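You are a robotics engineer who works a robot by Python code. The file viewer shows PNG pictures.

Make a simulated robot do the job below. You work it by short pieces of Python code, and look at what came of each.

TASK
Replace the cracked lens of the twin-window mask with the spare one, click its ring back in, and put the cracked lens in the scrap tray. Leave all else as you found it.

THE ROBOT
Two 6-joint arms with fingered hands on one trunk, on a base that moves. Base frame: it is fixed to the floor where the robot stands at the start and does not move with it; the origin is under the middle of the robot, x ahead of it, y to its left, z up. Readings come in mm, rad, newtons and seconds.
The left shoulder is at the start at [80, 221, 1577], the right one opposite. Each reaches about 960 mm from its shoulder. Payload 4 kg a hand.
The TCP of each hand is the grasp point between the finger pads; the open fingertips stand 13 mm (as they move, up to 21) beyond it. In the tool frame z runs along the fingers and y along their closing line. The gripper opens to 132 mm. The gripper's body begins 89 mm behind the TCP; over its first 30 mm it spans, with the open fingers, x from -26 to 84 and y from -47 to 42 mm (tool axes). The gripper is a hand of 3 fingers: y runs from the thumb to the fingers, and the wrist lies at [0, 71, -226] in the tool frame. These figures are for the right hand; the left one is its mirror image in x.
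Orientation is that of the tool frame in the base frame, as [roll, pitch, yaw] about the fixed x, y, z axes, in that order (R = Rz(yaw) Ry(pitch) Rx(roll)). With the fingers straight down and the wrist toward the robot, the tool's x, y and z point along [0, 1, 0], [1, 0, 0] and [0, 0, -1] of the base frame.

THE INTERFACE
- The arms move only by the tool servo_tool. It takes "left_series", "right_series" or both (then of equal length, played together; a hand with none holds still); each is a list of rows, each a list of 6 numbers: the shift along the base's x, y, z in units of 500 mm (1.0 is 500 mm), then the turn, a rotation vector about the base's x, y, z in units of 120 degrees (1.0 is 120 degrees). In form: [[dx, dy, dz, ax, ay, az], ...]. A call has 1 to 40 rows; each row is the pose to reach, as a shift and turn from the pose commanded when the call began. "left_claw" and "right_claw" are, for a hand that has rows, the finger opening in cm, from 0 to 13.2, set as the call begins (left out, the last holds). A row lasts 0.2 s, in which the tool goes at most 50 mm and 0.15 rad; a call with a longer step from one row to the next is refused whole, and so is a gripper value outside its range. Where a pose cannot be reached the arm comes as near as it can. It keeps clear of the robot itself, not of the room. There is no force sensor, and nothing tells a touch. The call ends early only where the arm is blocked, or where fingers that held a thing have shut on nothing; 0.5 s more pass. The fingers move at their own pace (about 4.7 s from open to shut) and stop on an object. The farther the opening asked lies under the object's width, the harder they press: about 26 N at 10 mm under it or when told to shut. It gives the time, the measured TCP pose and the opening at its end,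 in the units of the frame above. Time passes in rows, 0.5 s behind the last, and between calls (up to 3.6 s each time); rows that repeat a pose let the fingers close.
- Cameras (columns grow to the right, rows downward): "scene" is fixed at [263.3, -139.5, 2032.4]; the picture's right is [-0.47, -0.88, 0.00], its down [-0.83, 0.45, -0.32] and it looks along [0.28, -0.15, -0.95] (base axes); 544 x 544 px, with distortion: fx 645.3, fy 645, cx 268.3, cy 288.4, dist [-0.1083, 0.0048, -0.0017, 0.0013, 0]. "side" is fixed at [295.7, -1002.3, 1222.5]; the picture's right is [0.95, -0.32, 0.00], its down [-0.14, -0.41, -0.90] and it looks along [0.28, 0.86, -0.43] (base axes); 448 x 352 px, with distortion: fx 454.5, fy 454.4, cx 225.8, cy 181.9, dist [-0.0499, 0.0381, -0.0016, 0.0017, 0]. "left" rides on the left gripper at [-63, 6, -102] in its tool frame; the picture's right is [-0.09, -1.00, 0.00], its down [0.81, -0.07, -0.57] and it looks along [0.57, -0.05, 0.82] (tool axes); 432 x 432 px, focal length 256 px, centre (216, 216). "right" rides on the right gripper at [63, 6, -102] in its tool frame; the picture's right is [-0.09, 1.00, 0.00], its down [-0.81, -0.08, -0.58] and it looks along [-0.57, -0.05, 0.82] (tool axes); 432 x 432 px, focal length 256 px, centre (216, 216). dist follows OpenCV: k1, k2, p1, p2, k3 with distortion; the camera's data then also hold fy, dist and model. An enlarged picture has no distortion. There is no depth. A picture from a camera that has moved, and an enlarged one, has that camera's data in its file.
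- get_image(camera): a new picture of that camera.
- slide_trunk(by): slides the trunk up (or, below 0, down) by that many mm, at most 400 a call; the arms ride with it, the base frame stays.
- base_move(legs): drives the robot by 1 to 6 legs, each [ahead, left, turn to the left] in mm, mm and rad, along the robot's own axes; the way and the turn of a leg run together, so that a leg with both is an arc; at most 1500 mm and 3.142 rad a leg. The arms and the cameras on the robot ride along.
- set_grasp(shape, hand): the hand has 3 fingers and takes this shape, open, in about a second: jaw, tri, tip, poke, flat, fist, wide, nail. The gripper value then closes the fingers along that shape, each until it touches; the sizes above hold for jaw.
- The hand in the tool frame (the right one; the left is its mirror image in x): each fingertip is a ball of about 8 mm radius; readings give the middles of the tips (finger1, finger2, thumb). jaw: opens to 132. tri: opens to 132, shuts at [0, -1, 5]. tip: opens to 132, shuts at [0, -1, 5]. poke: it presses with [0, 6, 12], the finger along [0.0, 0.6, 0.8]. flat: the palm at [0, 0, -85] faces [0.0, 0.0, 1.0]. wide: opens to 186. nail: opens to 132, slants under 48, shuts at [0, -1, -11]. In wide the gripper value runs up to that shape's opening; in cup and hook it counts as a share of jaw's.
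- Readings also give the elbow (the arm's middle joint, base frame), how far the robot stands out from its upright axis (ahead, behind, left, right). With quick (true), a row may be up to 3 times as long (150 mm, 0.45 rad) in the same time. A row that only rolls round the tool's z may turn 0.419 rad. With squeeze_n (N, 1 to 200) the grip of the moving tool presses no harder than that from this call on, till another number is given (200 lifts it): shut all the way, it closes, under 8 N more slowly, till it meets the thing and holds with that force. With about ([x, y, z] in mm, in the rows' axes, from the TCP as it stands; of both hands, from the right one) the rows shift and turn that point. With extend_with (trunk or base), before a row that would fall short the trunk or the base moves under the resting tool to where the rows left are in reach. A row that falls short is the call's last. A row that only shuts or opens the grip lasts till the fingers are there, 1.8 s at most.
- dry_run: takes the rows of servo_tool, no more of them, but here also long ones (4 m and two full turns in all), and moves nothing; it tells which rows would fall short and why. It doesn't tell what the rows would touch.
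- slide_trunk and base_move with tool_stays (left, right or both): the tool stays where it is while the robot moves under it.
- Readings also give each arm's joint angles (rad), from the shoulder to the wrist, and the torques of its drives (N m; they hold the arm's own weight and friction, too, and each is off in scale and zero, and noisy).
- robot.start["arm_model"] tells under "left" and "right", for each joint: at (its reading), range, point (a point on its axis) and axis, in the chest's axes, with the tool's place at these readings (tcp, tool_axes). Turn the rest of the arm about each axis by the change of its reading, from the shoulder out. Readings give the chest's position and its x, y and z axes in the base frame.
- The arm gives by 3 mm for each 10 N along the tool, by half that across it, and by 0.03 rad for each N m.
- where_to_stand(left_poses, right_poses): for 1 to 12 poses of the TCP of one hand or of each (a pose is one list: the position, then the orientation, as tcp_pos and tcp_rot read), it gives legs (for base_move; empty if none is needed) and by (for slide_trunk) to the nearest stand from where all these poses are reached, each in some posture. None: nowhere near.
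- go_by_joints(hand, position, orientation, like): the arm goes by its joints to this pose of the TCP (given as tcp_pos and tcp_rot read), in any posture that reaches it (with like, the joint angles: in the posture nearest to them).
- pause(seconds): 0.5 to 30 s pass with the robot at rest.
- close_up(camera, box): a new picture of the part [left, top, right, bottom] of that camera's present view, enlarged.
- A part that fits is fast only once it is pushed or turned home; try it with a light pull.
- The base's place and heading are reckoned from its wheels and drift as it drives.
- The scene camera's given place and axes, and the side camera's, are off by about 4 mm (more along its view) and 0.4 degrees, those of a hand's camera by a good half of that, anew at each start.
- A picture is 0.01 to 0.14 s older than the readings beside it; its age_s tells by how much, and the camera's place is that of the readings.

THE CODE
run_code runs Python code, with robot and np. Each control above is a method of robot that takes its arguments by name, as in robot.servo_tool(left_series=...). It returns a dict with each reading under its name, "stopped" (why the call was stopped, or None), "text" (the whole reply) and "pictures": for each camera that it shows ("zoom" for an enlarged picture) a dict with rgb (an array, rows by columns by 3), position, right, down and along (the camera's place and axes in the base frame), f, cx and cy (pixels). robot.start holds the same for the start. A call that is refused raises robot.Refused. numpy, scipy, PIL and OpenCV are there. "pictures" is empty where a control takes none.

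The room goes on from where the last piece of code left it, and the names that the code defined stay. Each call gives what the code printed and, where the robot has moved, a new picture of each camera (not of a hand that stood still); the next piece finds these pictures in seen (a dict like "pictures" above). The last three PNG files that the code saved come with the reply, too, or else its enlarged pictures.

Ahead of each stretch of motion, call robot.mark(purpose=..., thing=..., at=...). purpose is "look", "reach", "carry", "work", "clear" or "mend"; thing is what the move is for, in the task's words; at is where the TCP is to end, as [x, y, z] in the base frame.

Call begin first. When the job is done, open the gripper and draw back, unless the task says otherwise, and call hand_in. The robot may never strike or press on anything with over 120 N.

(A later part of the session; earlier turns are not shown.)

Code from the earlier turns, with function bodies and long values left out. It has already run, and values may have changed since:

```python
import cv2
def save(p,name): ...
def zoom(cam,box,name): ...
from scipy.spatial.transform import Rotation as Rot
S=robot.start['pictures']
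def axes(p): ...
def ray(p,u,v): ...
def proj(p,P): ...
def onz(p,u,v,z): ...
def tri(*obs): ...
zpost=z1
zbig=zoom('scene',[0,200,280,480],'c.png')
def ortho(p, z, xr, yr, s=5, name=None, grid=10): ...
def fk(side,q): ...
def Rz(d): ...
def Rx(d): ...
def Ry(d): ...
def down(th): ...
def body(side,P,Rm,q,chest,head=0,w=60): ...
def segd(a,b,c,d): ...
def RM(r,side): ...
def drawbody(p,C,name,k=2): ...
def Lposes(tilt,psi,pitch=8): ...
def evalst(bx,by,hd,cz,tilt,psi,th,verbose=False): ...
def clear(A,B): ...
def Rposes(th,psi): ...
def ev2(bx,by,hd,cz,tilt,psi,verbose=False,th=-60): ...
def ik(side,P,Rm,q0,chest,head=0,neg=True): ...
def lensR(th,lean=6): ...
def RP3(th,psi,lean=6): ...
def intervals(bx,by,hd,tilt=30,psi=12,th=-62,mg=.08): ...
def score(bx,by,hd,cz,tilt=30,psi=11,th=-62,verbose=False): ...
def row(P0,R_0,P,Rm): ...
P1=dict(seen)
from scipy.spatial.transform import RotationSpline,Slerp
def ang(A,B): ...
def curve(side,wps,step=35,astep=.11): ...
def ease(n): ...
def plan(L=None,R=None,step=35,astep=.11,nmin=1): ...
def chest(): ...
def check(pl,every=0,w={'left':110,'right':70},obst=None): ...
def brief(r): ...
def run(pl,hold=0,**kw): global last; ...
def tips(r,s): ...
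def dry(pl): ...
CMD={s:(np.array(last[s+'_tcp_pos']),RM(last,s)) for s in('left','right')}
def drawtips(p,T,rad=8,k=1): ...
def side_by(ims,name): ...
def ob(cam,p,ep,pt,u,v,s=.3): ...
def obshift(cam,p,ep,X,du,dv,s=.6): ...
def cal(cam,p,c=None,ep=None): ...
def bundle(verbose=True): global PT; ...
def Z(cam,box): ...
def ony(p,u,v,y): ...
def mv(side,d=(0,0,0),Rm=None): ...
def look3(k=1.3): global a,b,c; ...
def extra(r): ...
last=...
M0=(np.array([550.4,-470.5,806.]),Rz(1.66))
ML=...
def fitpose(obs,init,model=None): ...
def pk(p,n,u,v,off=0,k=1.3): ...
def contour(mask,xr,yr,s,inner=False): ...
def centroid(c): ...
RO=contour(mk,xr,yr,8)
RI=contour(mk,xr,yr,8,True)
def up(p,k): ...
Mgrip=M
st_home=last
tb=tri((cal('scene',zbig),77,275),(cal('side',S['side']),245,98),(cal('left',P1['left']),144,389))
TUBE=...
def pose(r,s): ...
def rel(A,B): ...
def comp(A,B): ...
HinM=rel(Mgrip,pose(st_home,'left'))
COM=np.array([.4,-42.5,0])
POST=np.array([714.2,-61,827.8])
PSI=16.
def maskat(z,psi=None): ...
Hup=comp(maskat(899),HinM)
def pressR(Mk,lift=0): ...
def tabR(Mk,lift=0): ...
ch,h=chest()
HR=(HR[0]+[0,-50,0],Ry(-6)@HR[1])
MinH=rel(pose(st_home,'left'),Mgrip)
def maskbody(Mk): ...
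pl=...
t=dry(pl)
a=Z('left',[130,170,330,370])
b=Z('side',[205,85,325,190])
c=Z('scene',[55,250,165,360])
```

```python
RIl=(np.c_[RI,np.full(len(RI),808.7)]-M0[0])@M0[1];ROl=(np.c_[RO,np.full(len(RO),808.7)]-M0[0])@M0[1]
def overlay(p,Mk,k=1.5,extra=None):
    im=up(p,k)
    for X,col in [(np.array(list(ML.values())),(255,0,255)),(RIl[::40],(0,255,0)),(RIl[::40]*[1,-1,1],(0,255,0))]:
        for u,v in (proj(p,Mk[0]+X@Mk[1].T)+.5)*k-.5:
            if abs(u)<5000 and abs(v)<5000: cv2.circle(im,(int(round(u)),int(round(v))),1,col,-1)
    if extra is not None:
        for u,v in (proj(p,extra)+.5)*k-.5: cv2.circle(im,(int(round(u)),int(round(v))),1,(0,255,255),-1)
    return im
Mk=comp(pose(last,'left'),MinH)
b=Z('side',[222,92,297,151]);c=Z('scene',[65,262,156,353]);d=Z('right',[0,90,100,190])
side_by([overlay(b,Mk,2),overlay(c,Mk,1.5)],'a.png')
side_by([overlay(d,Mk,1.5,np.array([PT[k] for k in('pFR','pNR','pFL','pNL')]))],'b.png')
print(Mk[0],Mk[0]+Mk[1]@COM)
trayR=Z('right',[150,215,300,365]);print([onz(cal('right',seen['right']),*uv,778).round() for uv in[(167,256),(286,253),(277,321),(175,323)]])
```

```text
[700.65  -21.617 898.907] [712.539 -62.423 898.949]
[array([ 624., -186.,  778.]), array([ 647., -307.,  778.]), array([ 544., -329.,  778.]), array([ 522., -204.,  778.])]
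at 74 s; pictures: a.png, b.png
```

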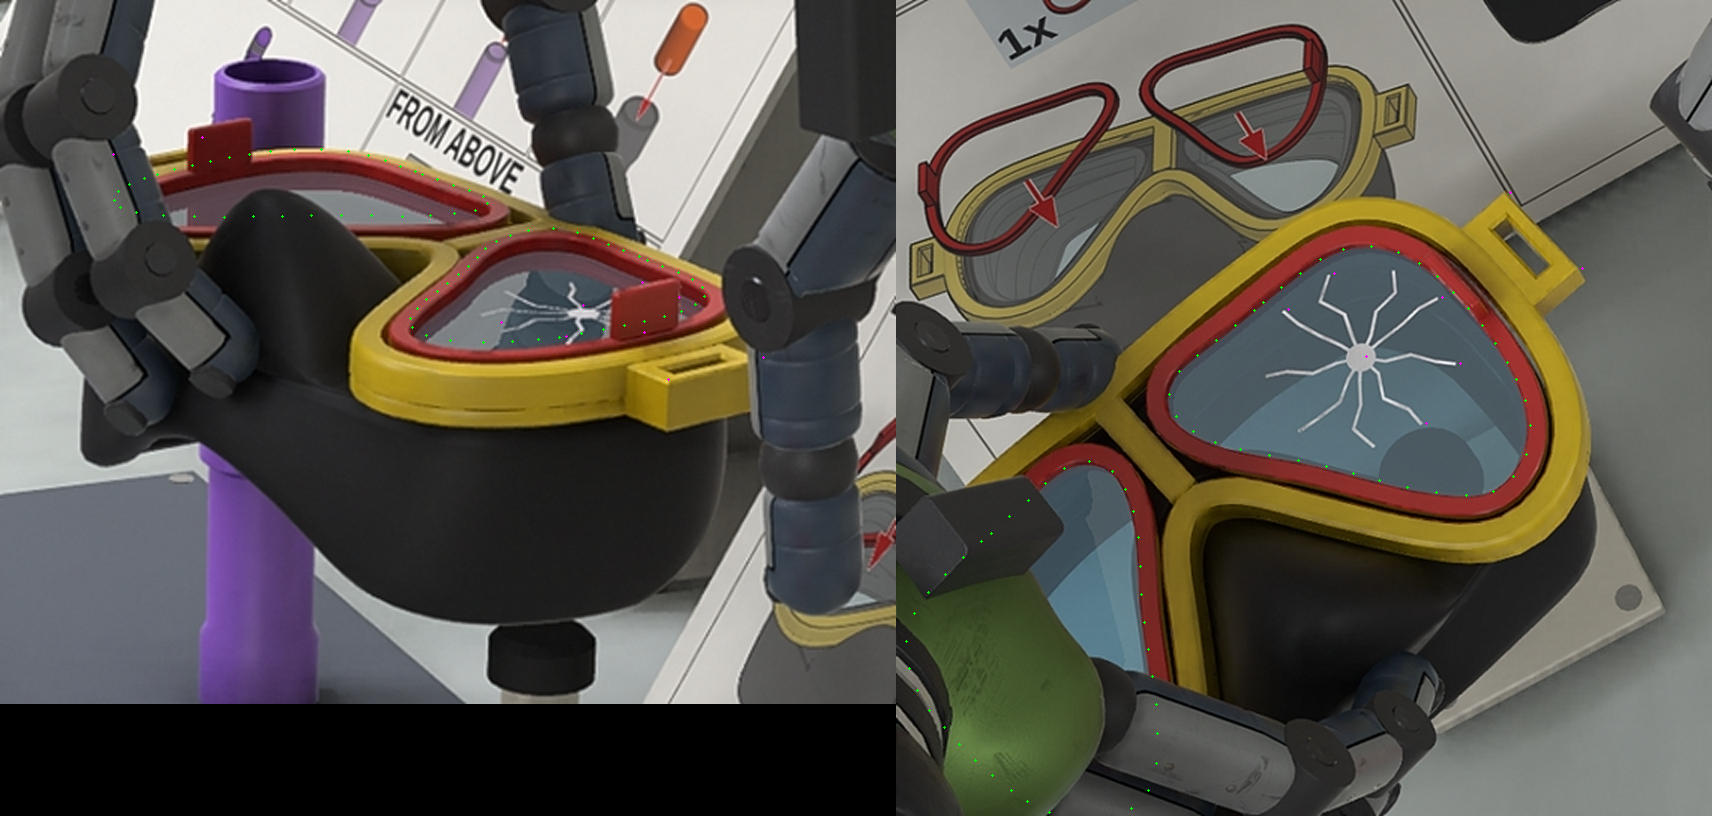

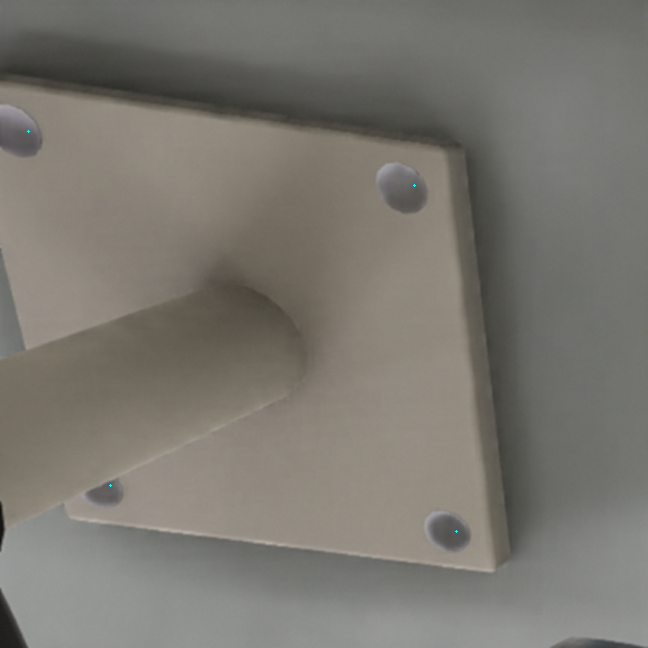

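```python
Mk=comp(pose(last,'left'),MinH)
Mtrue=(Mk[0]+[.3,.8,-1.3],Mk[1]@Rx(-.9));MinH=rel(pose(last,'left'),Mtrue);HinM=rel(Mtrue,pose(last,'left'))
def aim(side,H):
    P,Rm=pose(last,side);return H[0]+(CMD[side][0]-P),H[1]
H=aim('left',comp(maskat(833),HinM))
HR=aim('right',pressR(maskat(833),3))
pl=plan(L=[(H[0]+[0,0,45],H[1]),(H[0]+[0,0,8],H[1]),H],R=[(CMD['right'][0]+[0,6,-2],CMD['right'][1]),(HR[0]+[0,-14,20],HR[1]),HR],step=12)
print([round(float((r_[0]+r_[1]@[0,-60.7,4]-comp(l,MinH)[0])[2])) for l,r_ in zip(pl['left'],pl['right'])])
print([clear(maskbody(comp(l,MinH))[1:],body('right',*r_,None,0,0,104))[0] for l,r_ in zip(pl['left'],pl['right'])])
check(pl,w={'left':88,'right':104},obst=TUBE)
```

```text
[-19, -13, -6, 2, 10, 13, 12, 11]
[28.8, 21.9, 11.7, 2.5, -0.8, -1.7, -3.8, -5.3]
left rows 8 joint margin (0.24, 6, 0.03) max dq 0.04 end q [-0.04 -0.07  0.    1.53  0.21 -0.55 -2.76]
 obstacles (14.7, 'cam', 'tube')
right rows 8 joint margin (0.41, 0, 0.03) max dq 0.09 end q [-0.25  0.61  0.    0.75  0.7  -1.48  1.34]
 obstacles (180.9, 'th', 'tube')
arm gap ((77.2, 'th', 'th'), 7)
every row is in reach
left fingertips at the last pose, as now bent (base frame): [[641.0, -20.0, 813.0], [652.0, -39.0, 827.0], [746.0, -8.0, 832.0]]
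right fingertips at the last pose, as now bent (base frame): [[771.0, -217.0, 842.0], [747.0, -224.0, 843.0], [726.0, -104.0, 844.0]]
at 76 s; pictures: scene, side
```

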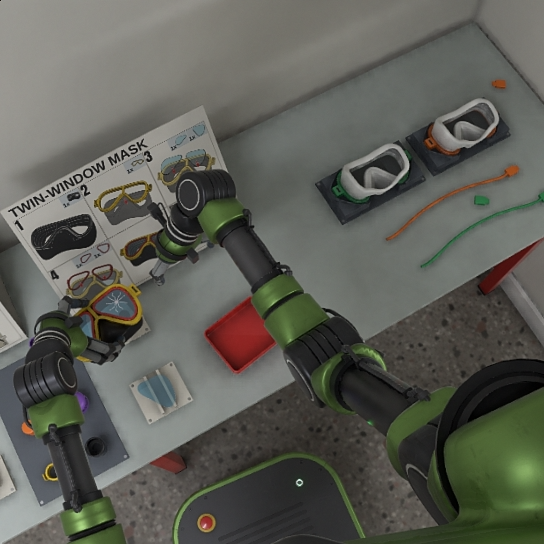

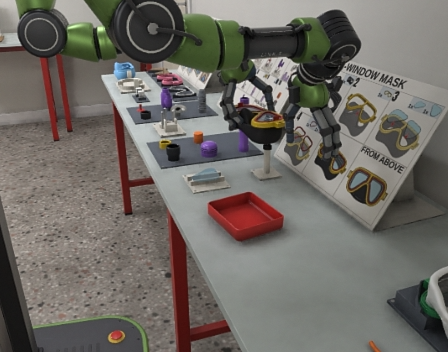

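```python
def merge(pl1,pl2,dl=0,dr=0):
    L=[CMD['left']]*dl+pl1['left'];R=[CMD['right']]*dr+pl2['right'];n=max(len(L),len(R))
    return {'left':L+[L[-1]]*(n-len(L)),'right':R+[R[-1]]*(n-len(R))}
pl=merge(plan(L=[(H[0]+[0,0,45],H[1]),H],step=11),plan(R=[(HR[0]+[0,-8,16],HR[1]),HR],step=12),0,4)
print([round(float((r_[0]+r_[1]@[0,-60.7,4]-comp(l,MinH)[0])[2])) for l,r_ in zip(pl['left'],pl['right'])])
t=dry(pl);print(t)
robot.mark(purpose='carry',thing='twin-window mask',at=H[0].round(1).tolist())
if 'fall short' not in t: run(pl)
Mk=comp(pose(last,'left'),MinH)
def lookp(ov=True):
    global a,b,c,d
    a=Z('left',[150,180,320,350]);b=Z('side',[228,118,303,177]);c=Z('scene',[75,275,166,366]);d=Z('right',[0,110,200,310])
    Mk=comp(pose(last,'left'),MinH);f=(lambda p,k:overlay(p,Mk,k,np.array([Mk[0]+Mk[1]@COM]))) if ov else up
    side_by([f(b,2),f(c,1.5)],'a.png');side_by([f(a,1.8),f(d,1.8)],'b.png')
lookp();print((tips(last,'right')[2]-Mk[0])@Mk[1])
```

```text
[-19, -11, -2, 7, 17, 25, 32, 33, 28, 22, 15, 11]
every row is in reach
left fingertips at the last pose, as now bent (base frame): [[641.0, -20.0, 813.0], [652.0, -39.0, 827.0], [746.0, -8.0, 832.0]]
right fingertips at the last pose, as now bent (base frame): [[771.0, -217.0, 842.0], [747.0, -224.0, 843.0], [726.0, -104.0, 844.0]]
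t 81.2 stopped None chest z 1470.0
left [693.5, -17.5, 829.5] err [-2.4 -1.1  0.5] [-0.3  -0.11 -0.35] w 85.6 tips [[-12.0, 54.0, 5.0], [12.4, 45.8, 4.8], [-0.1, -51.8, 2.9]] 
   q [-0.037, -0.079, 0.0, 1.545, 0.236, -0.552, -2.782] tq [-0.25, 7.91, 0.41, 8.24, 0.17, 0.74, -0.1]
right [742.8, -163.5, 848.8] err [-0.2 -0.3  0.3] [-0.16  0.01 -0.47] w 103.1 tips [[11.9, 59.8, 5.6], [-11.1, 60.4, 5.6], [-0.4, -60.9, 4.1]] 
   q [-0.255, 0.592, 0.0, 0.782, 0.693, -1.485, 1.361] tq [-1.59, 13.41, 0.07, 3.92, 0.58, -0.02, 0.07]
TEXT: ["left joints allow a turn about the tool's z of: [0.0, -5.934]", "right joints allow a turn about the tool's z of: [1.396, -0.524]"]
[  0.271 -88.272  10.4  ]
at 82 s; pictures: scene, right, left, side, a.png, b.png
```

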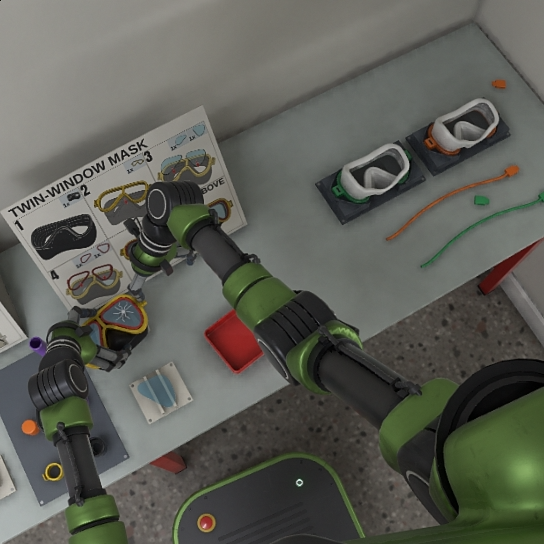

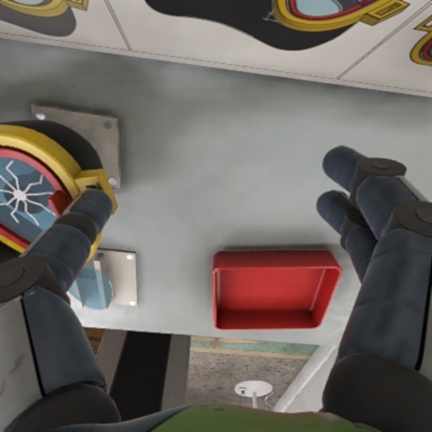

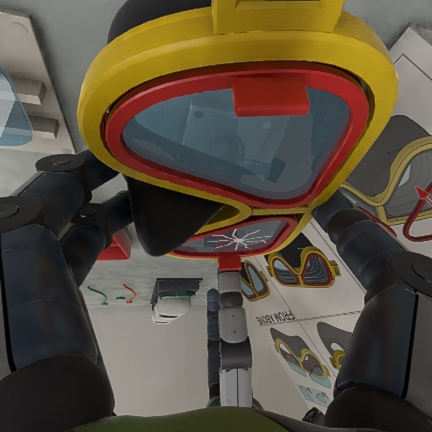

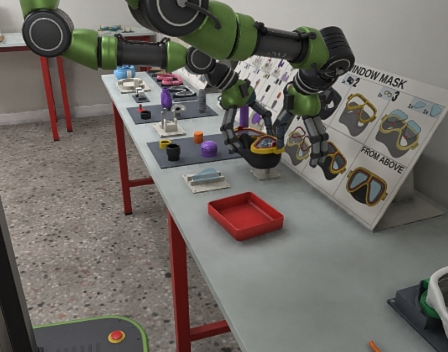

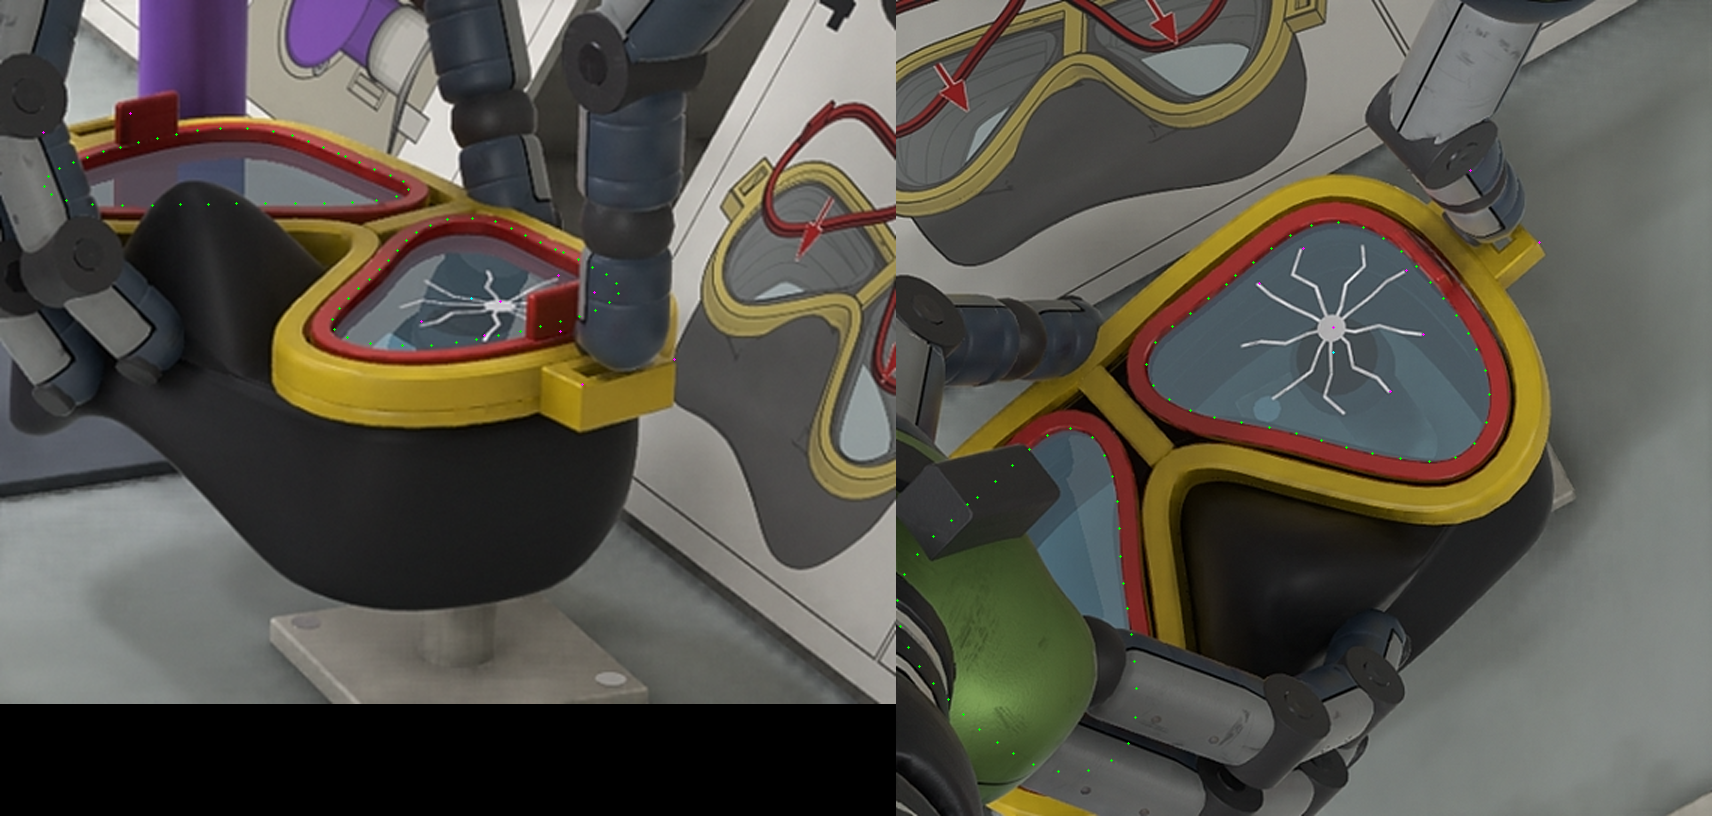

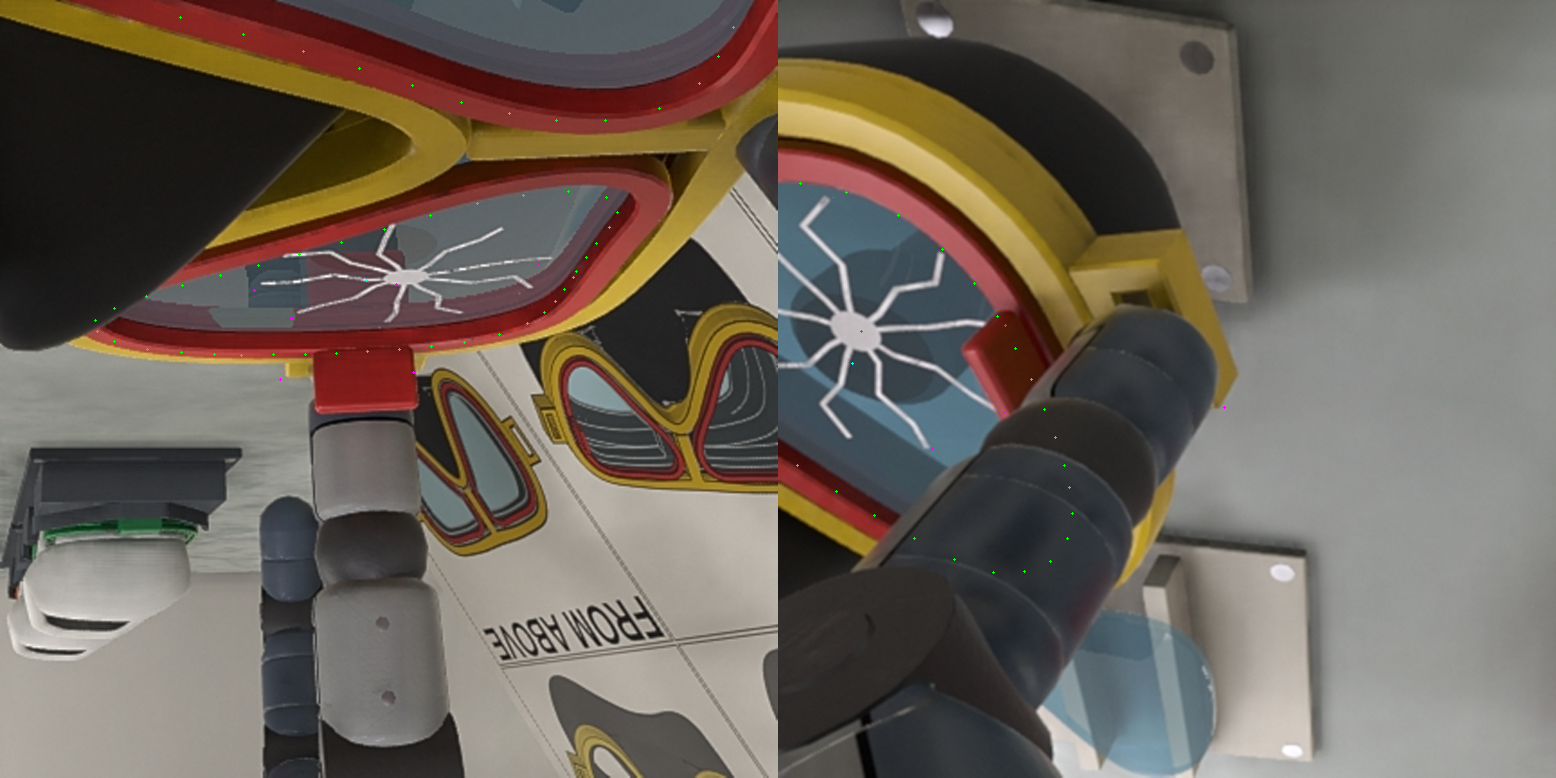

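```python
robot.mark(purpose='work',thing='ring of the cracked lens (pushed out on the post)',at=(CMD['left'][0]+[0,0,-7]).round(1).tolist())
st_pre=last;Lpre=CMD['left'];Rpre=CMD['right']
dy=Mk[1]@np.array([-.5,1.9,0])
zl=[0,-1,-2,-3,-4,-5,-6,-7];zr_=[-1.5,-3.3,-4.5,-5.6,-6.7,-7.8,-8.9,-10]
run({'left':[mv('left',[0,0,z]) for z in zl],'right':[mv('right',dy+[0,0,z]) for z in zr_]})
lookp(False)
```

```text
t 83.9 stopped None chest z 1470.0
left [694.6, -17.0, 823.0] err [-1.3 -0.6  1. ] [-0.27  0.05 -0.32] w 85.3 tips [[-12.0, 54.0, 5.0], [12.4, 45.8, 4.8], [-0.1, -51.8, 2.9]] 
   q [-0.037, -0.075, 0.0, 1.518, 0.243, -0.532, -2.793] tq [-1.36, 8.13, 0.45, 8.82, 0.26, 0.93, 0.09]
right [741.5, -160.7, 837.3] err [-0.5  0.8 -1.2] [-0.1   0.03 -0.47] w 105.1 tips [[11.9, 59.8, 5.6], [-11.1, 60.4, 5.6], [-0.4, -60.9, 4.1]] 
   q [-0.258, 0.602, 0.0, 0.73, 0.696, -1.452, 1.339] tq [-1.04, 13.0, 0.2, 3.53, 0.51, -0.03, 0.07]
TEXT: ["left joints allow a turn about the tool's z of: [0.0, -5.934]", "right joints allow a turn about the tool's z of: [1.396, -0.349]"]
at 84 s; pictures: scene, right, left, side, a.png, b.png
```

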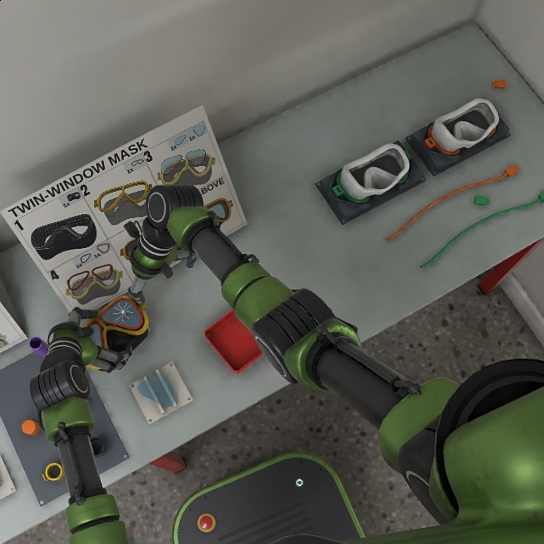

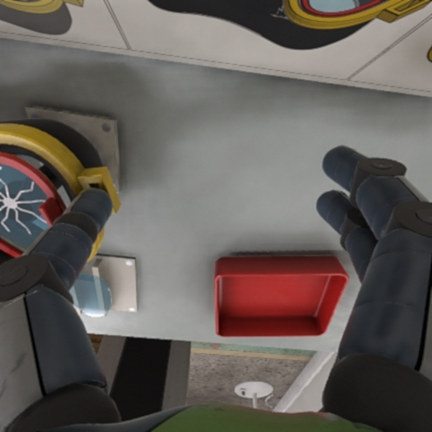

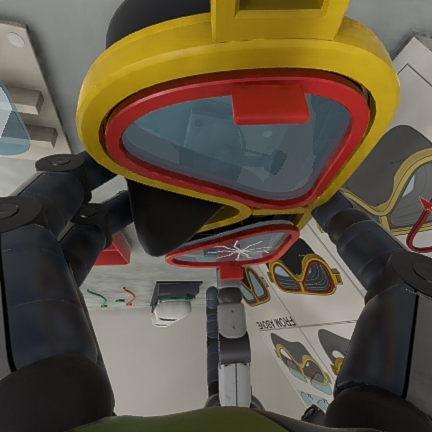

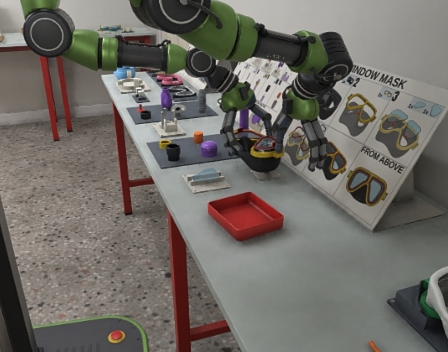

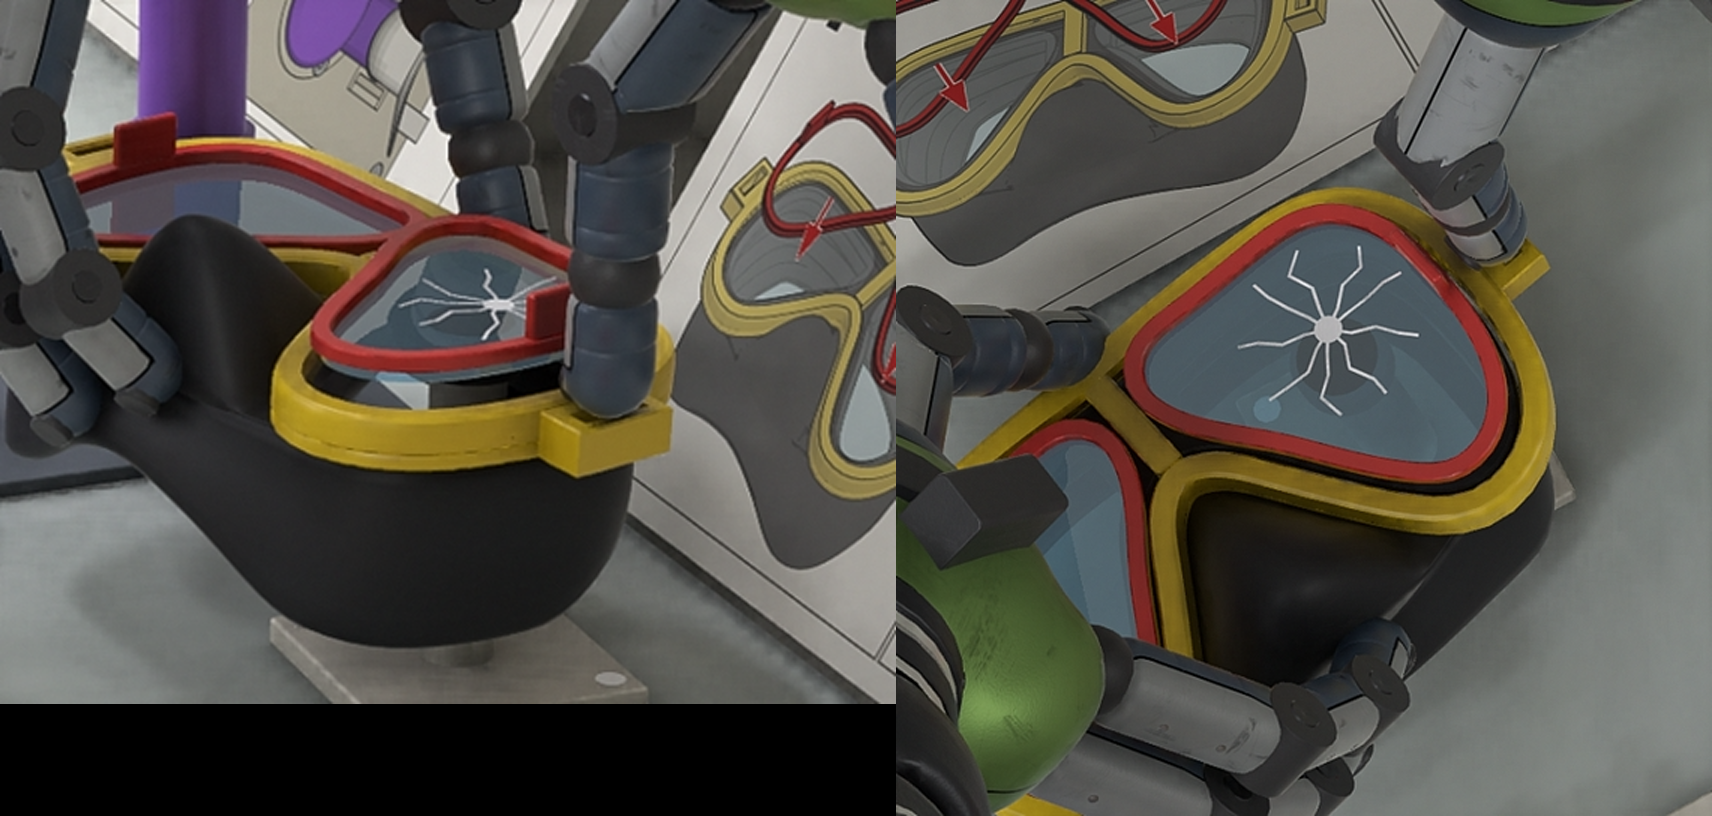

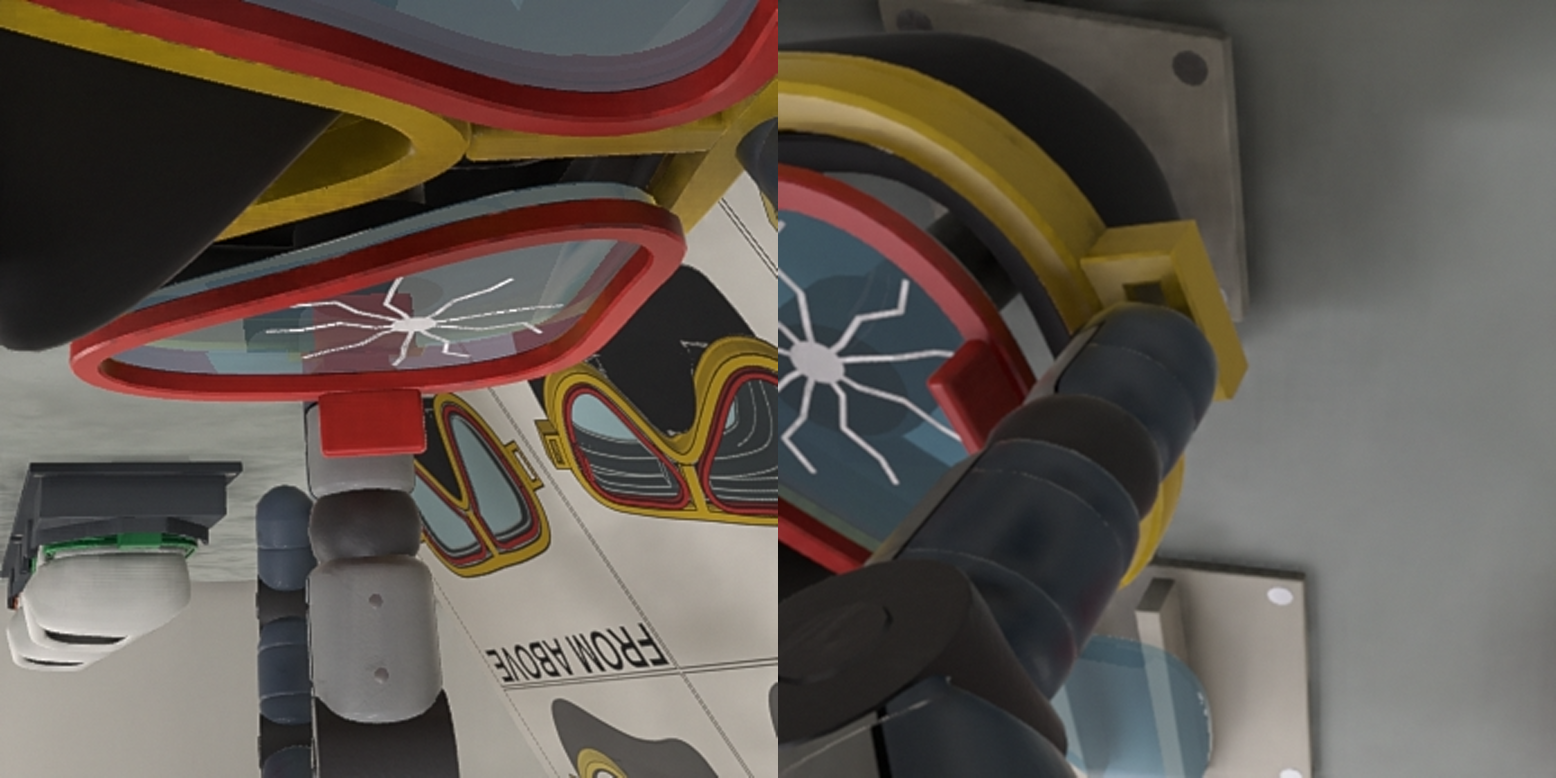

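```python
ref_pop=(a,b,c,d);st_pop=last
def px(p,u,v,off=0,k=1.): return (p,(u-off+.5)/k-.5,(v+.5)/k-.5)
print('crack',tri(px(a,413,325,0,1.8),px(b,497,305,0,2),px(c,1328,329,896,1.5),px(d,817,362,778,1.8)))
Tn=tri(px(a,321,453,0,1.8),px(b,528,291,0,2));Tf=tri(px(a,426,453,0,1.8),px(d,937,379,778,1.8));print(Tn,Tf)
ML['tabN']=[-7.6,-69.9,12.3];ML['tabF']=[8.2,-69.9,12.3]
LensP=fitpose([(a,'crack',*px(a,413,325,0,1.8)[1:]),pk(b,'crack',497,305,0,2),pk(c,'crack',1328,329,896,1.5),pk(d,'crack',817,362,778,1.8),pk(c,'cF',1254,286,896,1.5),pk(c,'cN',1386,392,896,1.5),pk(c,'cR',1400,272,896,1.5),pk(c,'cNR',1418,334,896,1.5),
  pk(a,'tabN',321,453,0,1.8),pk(a,'tabF',426,453,0,1.8),pk(b,'tabN',528,291,0,2),pk(d,'tabF',937,379,778,1.8),pk(d,'cN',895,484,778,1.8),pk(b,'cN',420,323,0,2),pk(b,'cF',555,278,0,2)],maskat(833))
```

```text
crack (array([719.6, -62.3, 832.7]), [1.1, 0.7, 0.4, 0.8])
(array([714.1, -87.9, 845.3]), [0.2, 0.2]) (array([730.3, -86.5, 846. ]), [0.7, 0.7])
pose [701.8 -19.7 834.2] [ 1.07  0.33 16.16] res [-1.2 -0.2  0.5 -0.5  0.7 -0.1 -0.8 -0.4  0.6 -0.3  0.7 -0.   0.8 -0.
  0.7  0.2 -0.6  0.1 -1.  -0.9  0.6  0.3 -1.8 -0.6 -0.6 -0.3  0.1 -0.2
  0.3 -0.4]
at 84 s; pictures: none, as the robot has not moved
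```

```python
RingP=(LensP[0]+[0,0,-1.2],Rz(16.2))
HT=aim('right',tabR(RingP,8));HT=(HT[0]+[0,0,-1],Rz(.5)@HT[1])
robot.mark(purpose='reach',thing='ring of the cracked lens, by its tab',at=tabR(RingP)[0].round(1).tolist())
pl=plan(R=[mv('right',[.5,-1.5,14]),mv('right',[-3,10,27]),(HT[0]+[3,-10,7],HT[1]),HT],step=9)
check(pl,w={'left':88,'right':50})
if 'fall short' not in dry(pl): run(pl,right_claw=2.6)
def lookt():
    global a,b,d
    a=Z('left',[180,225,290,335]);b=Z('side',[238,108,313,167]);d=Z('right',[135,120,305,290]);T=tips(last,'right')
    side_by([drawtips(a,T,k=1.4),drawtips(b,T,k=1.4),drawtips(d,T,k=1.4)],'a.png');print(T)
lookt()
```

```text
right rows 19 joint margin (0.48, 6, 0.02) max dq 0.03 end q [-0.41  0.58  0.    0.83  0.65 -1.43  1.5 ]
arm gap ((39.2, 'palm', 'thb'), 18)
every row is in reach
right fingertips at the last pose, as now bent (base frame): [[750.0, -141.0, 854.0], [727.0, -147.0, 855.0], [705.0, -28.0, 849.0]]
t 89.4 stopped None chest z 1470.0
left [694.6, -17.0, 823.0] err [-1.3 -0.6  1. ] [-0.32  0.04 -0.38] w 85.3 tips [[-12.0, 54.0, 5.0], [12.4, 45.8, 4.8], [-0.1, -51.8, 2.9]] 
   q [-0.037, -0.075, 0.0, 1.518, 0.244, -0.532, -2.793] tq [-0.43, 8.65, 0.18, 8.54, 0.19, 0.74, -0.05]
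right [722.1, -86.6, 856.7] err [ 0.2  0.2 -0.2] [ 0.14  0.04 -0.26] w 24.7 tips [[12.2, 20.9, 4.9], [-12.4, 22.0, 5.4], [-0.3, -21.9, 3.0]] 
   q [-0.419, 0.567, 0.0, 0.859, 0.646, -1.426, 1.515] tq [-1.44, 13.03, 0.2, 4.01, 0.55, 0.1, 0.13]
TEXT: ["right joints allow a turn about the tool's z of: [1.222, -0.524]"]
[[ 739.788 -103.432  853.032]
 [ 716.514 -111.477  852.598]
 [ 715.673  -65.885  852.423]]
at 90 s; pictures: scene, right, side, a.png
```

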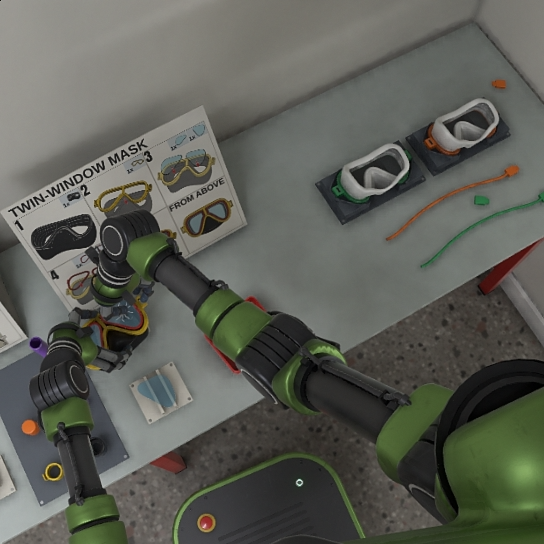

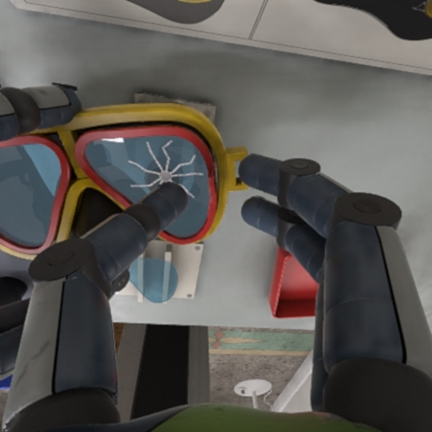

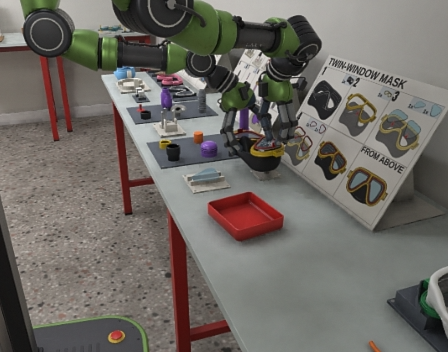

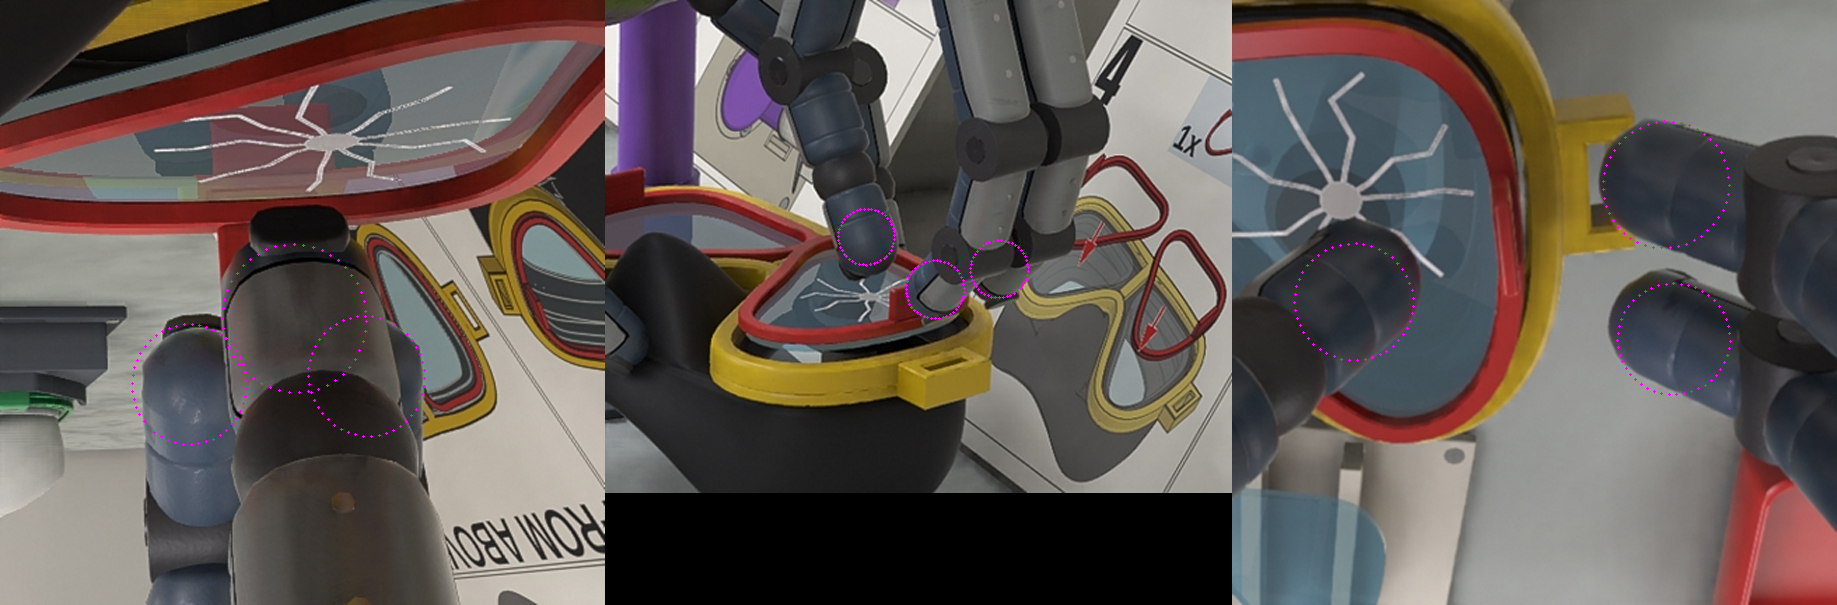

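```python
a0=ref_pop[0]
Tn=tri(px(a0,321,453,0,1.8),px(d,1505,294,1232,1.4),px(b,891,290,605,1.4));Tf=tri(px(a0,426,453,0,1.8),px(d,1495,206,1232,1.4));print(Tn,Tf)
m_=(onz(*px(d,1511,294,1232,1.4),845.8)+onz(*px(d,1502,206,1232,1.4),845.8))/2;print('tab top mid by R cam',m_)
print('lens top',tri(px(a,332,143,0,1.4),px(d,1338,200,1232,1.4)))
print('thumb nail',tri(px(a,298,207,0,1.4),px(b,858,276,605,1.4)))
print('finger nail',tri(px(a,190,314,0,1.4),px(b,942,323,605,1.4)))
```

```text
(array([714.6, -87.7, 844.6]), [0.9, 0.8, 0.6]) (array([729.8, -83.3, 846.2]), [0.3, 0.3])
tab top mid by R cam [723.163 -86.122 845.8  ]
lens top (array([720.8, -61.4, 833.3]), [0.3, 0.3])
thumb nail (array([715.6, -62.9, 840. ]), [0.8, 0.8])
finger nail (array([ 718. , -113.6,  842.9]), [0.4, 0.4])
at 90 s; pictures: none, as the robot has not moved
```

```python
run(plan(R=[mv('right',[0,.5,-7])],step=3.5))
run({'right':[mv('right')]},hold=1,right_claw=0,squeeze_n=7)
lookt()
```

```text
t 92.7 stopped None chest z 1470.4
left [694.6, -16.9, 823.0] err [-1.3 -0.5  1. ] [-0.32  0.04 -0.38] w 85.3 tips [[-12.0, 54.0, 5.0], [12.4, 45.8, 4.8], [-0.1, -51.8, 2.9]] 
   q [-0.037, -0.075, 0.0, 1.518, 0.244, -0.532, -2.793] tq [-0.45, 8.52, 0.31, 8.4, 0.23, 0.8, -0.04]
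right [721.0, -84.6, 849.4] err [-0.9  1.7 -0.5] [ 0.14  0.04 -0.26] w 24.7 tips [[12.2, 20.9, 4.9], [-12.4, 22.0, 5.4], [-0.3, -21.9, 3.0]] 
   q [-0.419, 0.574, 0.0, 0.829, 0.648, -1.407, 1.501] tq [-1.1, 13.24, 0.24, 4.05, 0.5, 0.09, 0.06]
TEXT: ["right joints allow a turn about the tool's z of: [1.222, -0.524]"]
t 94.5 stopped None chest z 1470.4
left [694.6, -16.9, 823.0] err [-1.3 -0.5  1. ] [-0.32  0.04 -0.38] w 85.3 tips [[-12.0, 54.0, 5.0], [12.4, 45.8, 4.8], [-0.1, -51.8, 2.9]] 
   q [-0.037, -0.075, 0.0, 1.518, 0.244, -0.532, -2.793] tq [-0.56, 8.65, 0.42, 8.06, 0.23, 0.83, -0.05]
right [721.1, -84.6, 849.4] err [-0.8  1.7 -0.5] [ 0.14  0.04 -0.26] w 0.0 tips [[11.7, 5.7, 4.7], [-12.3, 8.6, 4.6], [-0.1, -6.1, 3.9]] 
   q [-0.419, 0.574, 0.0, 0.829, 0.648, -1.407, 1.501] tq [-0.72, 12.82, 0.03, 3.99, 0.45, 0.06, 0.12]
TEXT: ["right joints allow a turn about the tool's z of: [1.222, -0.524]"]
[[734.01  -87.009 845.042]
 [711.81  -96.574 845.312]
 [719.345 -79.007 845.149]]
at 95 s; pictures: scene, right, side, a.png
```

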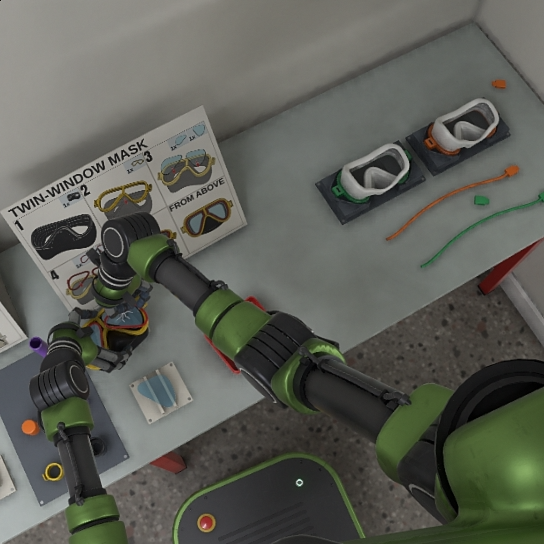

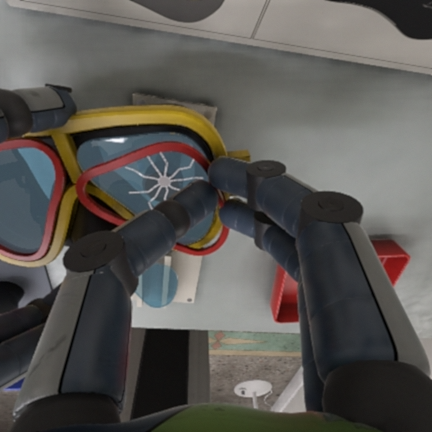

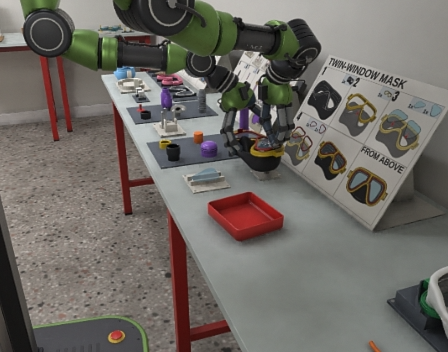

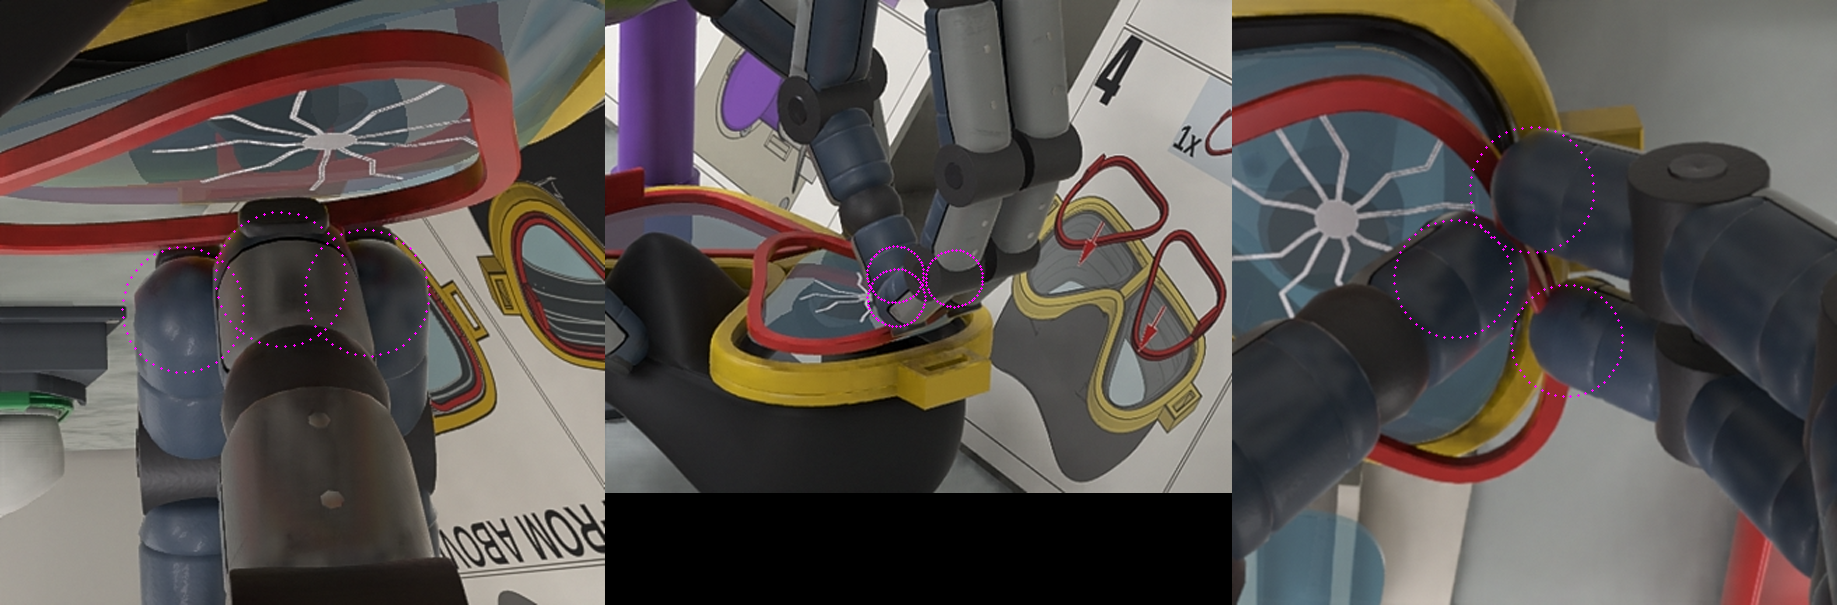

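```python
robot.mark(purpose='carry',thing='ring',at=[670,-410,765])
run(plan(R=[mv('right',[0,0,6]),mv('right',[6,-12,20])],step=5))
a=Z('left',[130,200,330,400]);b=Z('side',[232,108,307,167]);d=Z('right',[50,100,290,340])
side_by([up(p,1.4) for p in(a,b,d)],'a.png')
```

```text
t 97.0 stopped None chest z 1470.4
left [694.6, -17.0, 823.0] err [-1.3 -0.6  1. ] [-0.32 -0.01 -0.24] w 85.3 tips [[-12.0, 54.0, 5.0], [12.4, 45.8, 4.8], [-0.1, -51.8, 2.9]] 
   q [-0.037, -0.075, 0.0, 1.518, 0.244, -0.532, -2.794] tq [-0.5, 8.2, 0.22, 8.44, 0.16, 0.74, -0.02]
right [727.9, -96.3, 869.0] err [-0.   2.  -0.9] [ 0.14  0.04 -0.26] w 0.0 tips [[11.7, 5.7, 4.7], [-12.3, 8.6, 4.6], [0.2, -7.1, 4.3]] 
   q [-0.398, 0.562, 0.0, 0.904, 0.642, -1.47, 1.522] tq [-1.09, 13.26, -0.07, 4.31, 0.47, -0.07, 0.12]
TEXT: ["right joints allow a turn about the tool's z of: [1.222, -0.698]"]
at 97 s; pictures: scene, right, side, a.png
```

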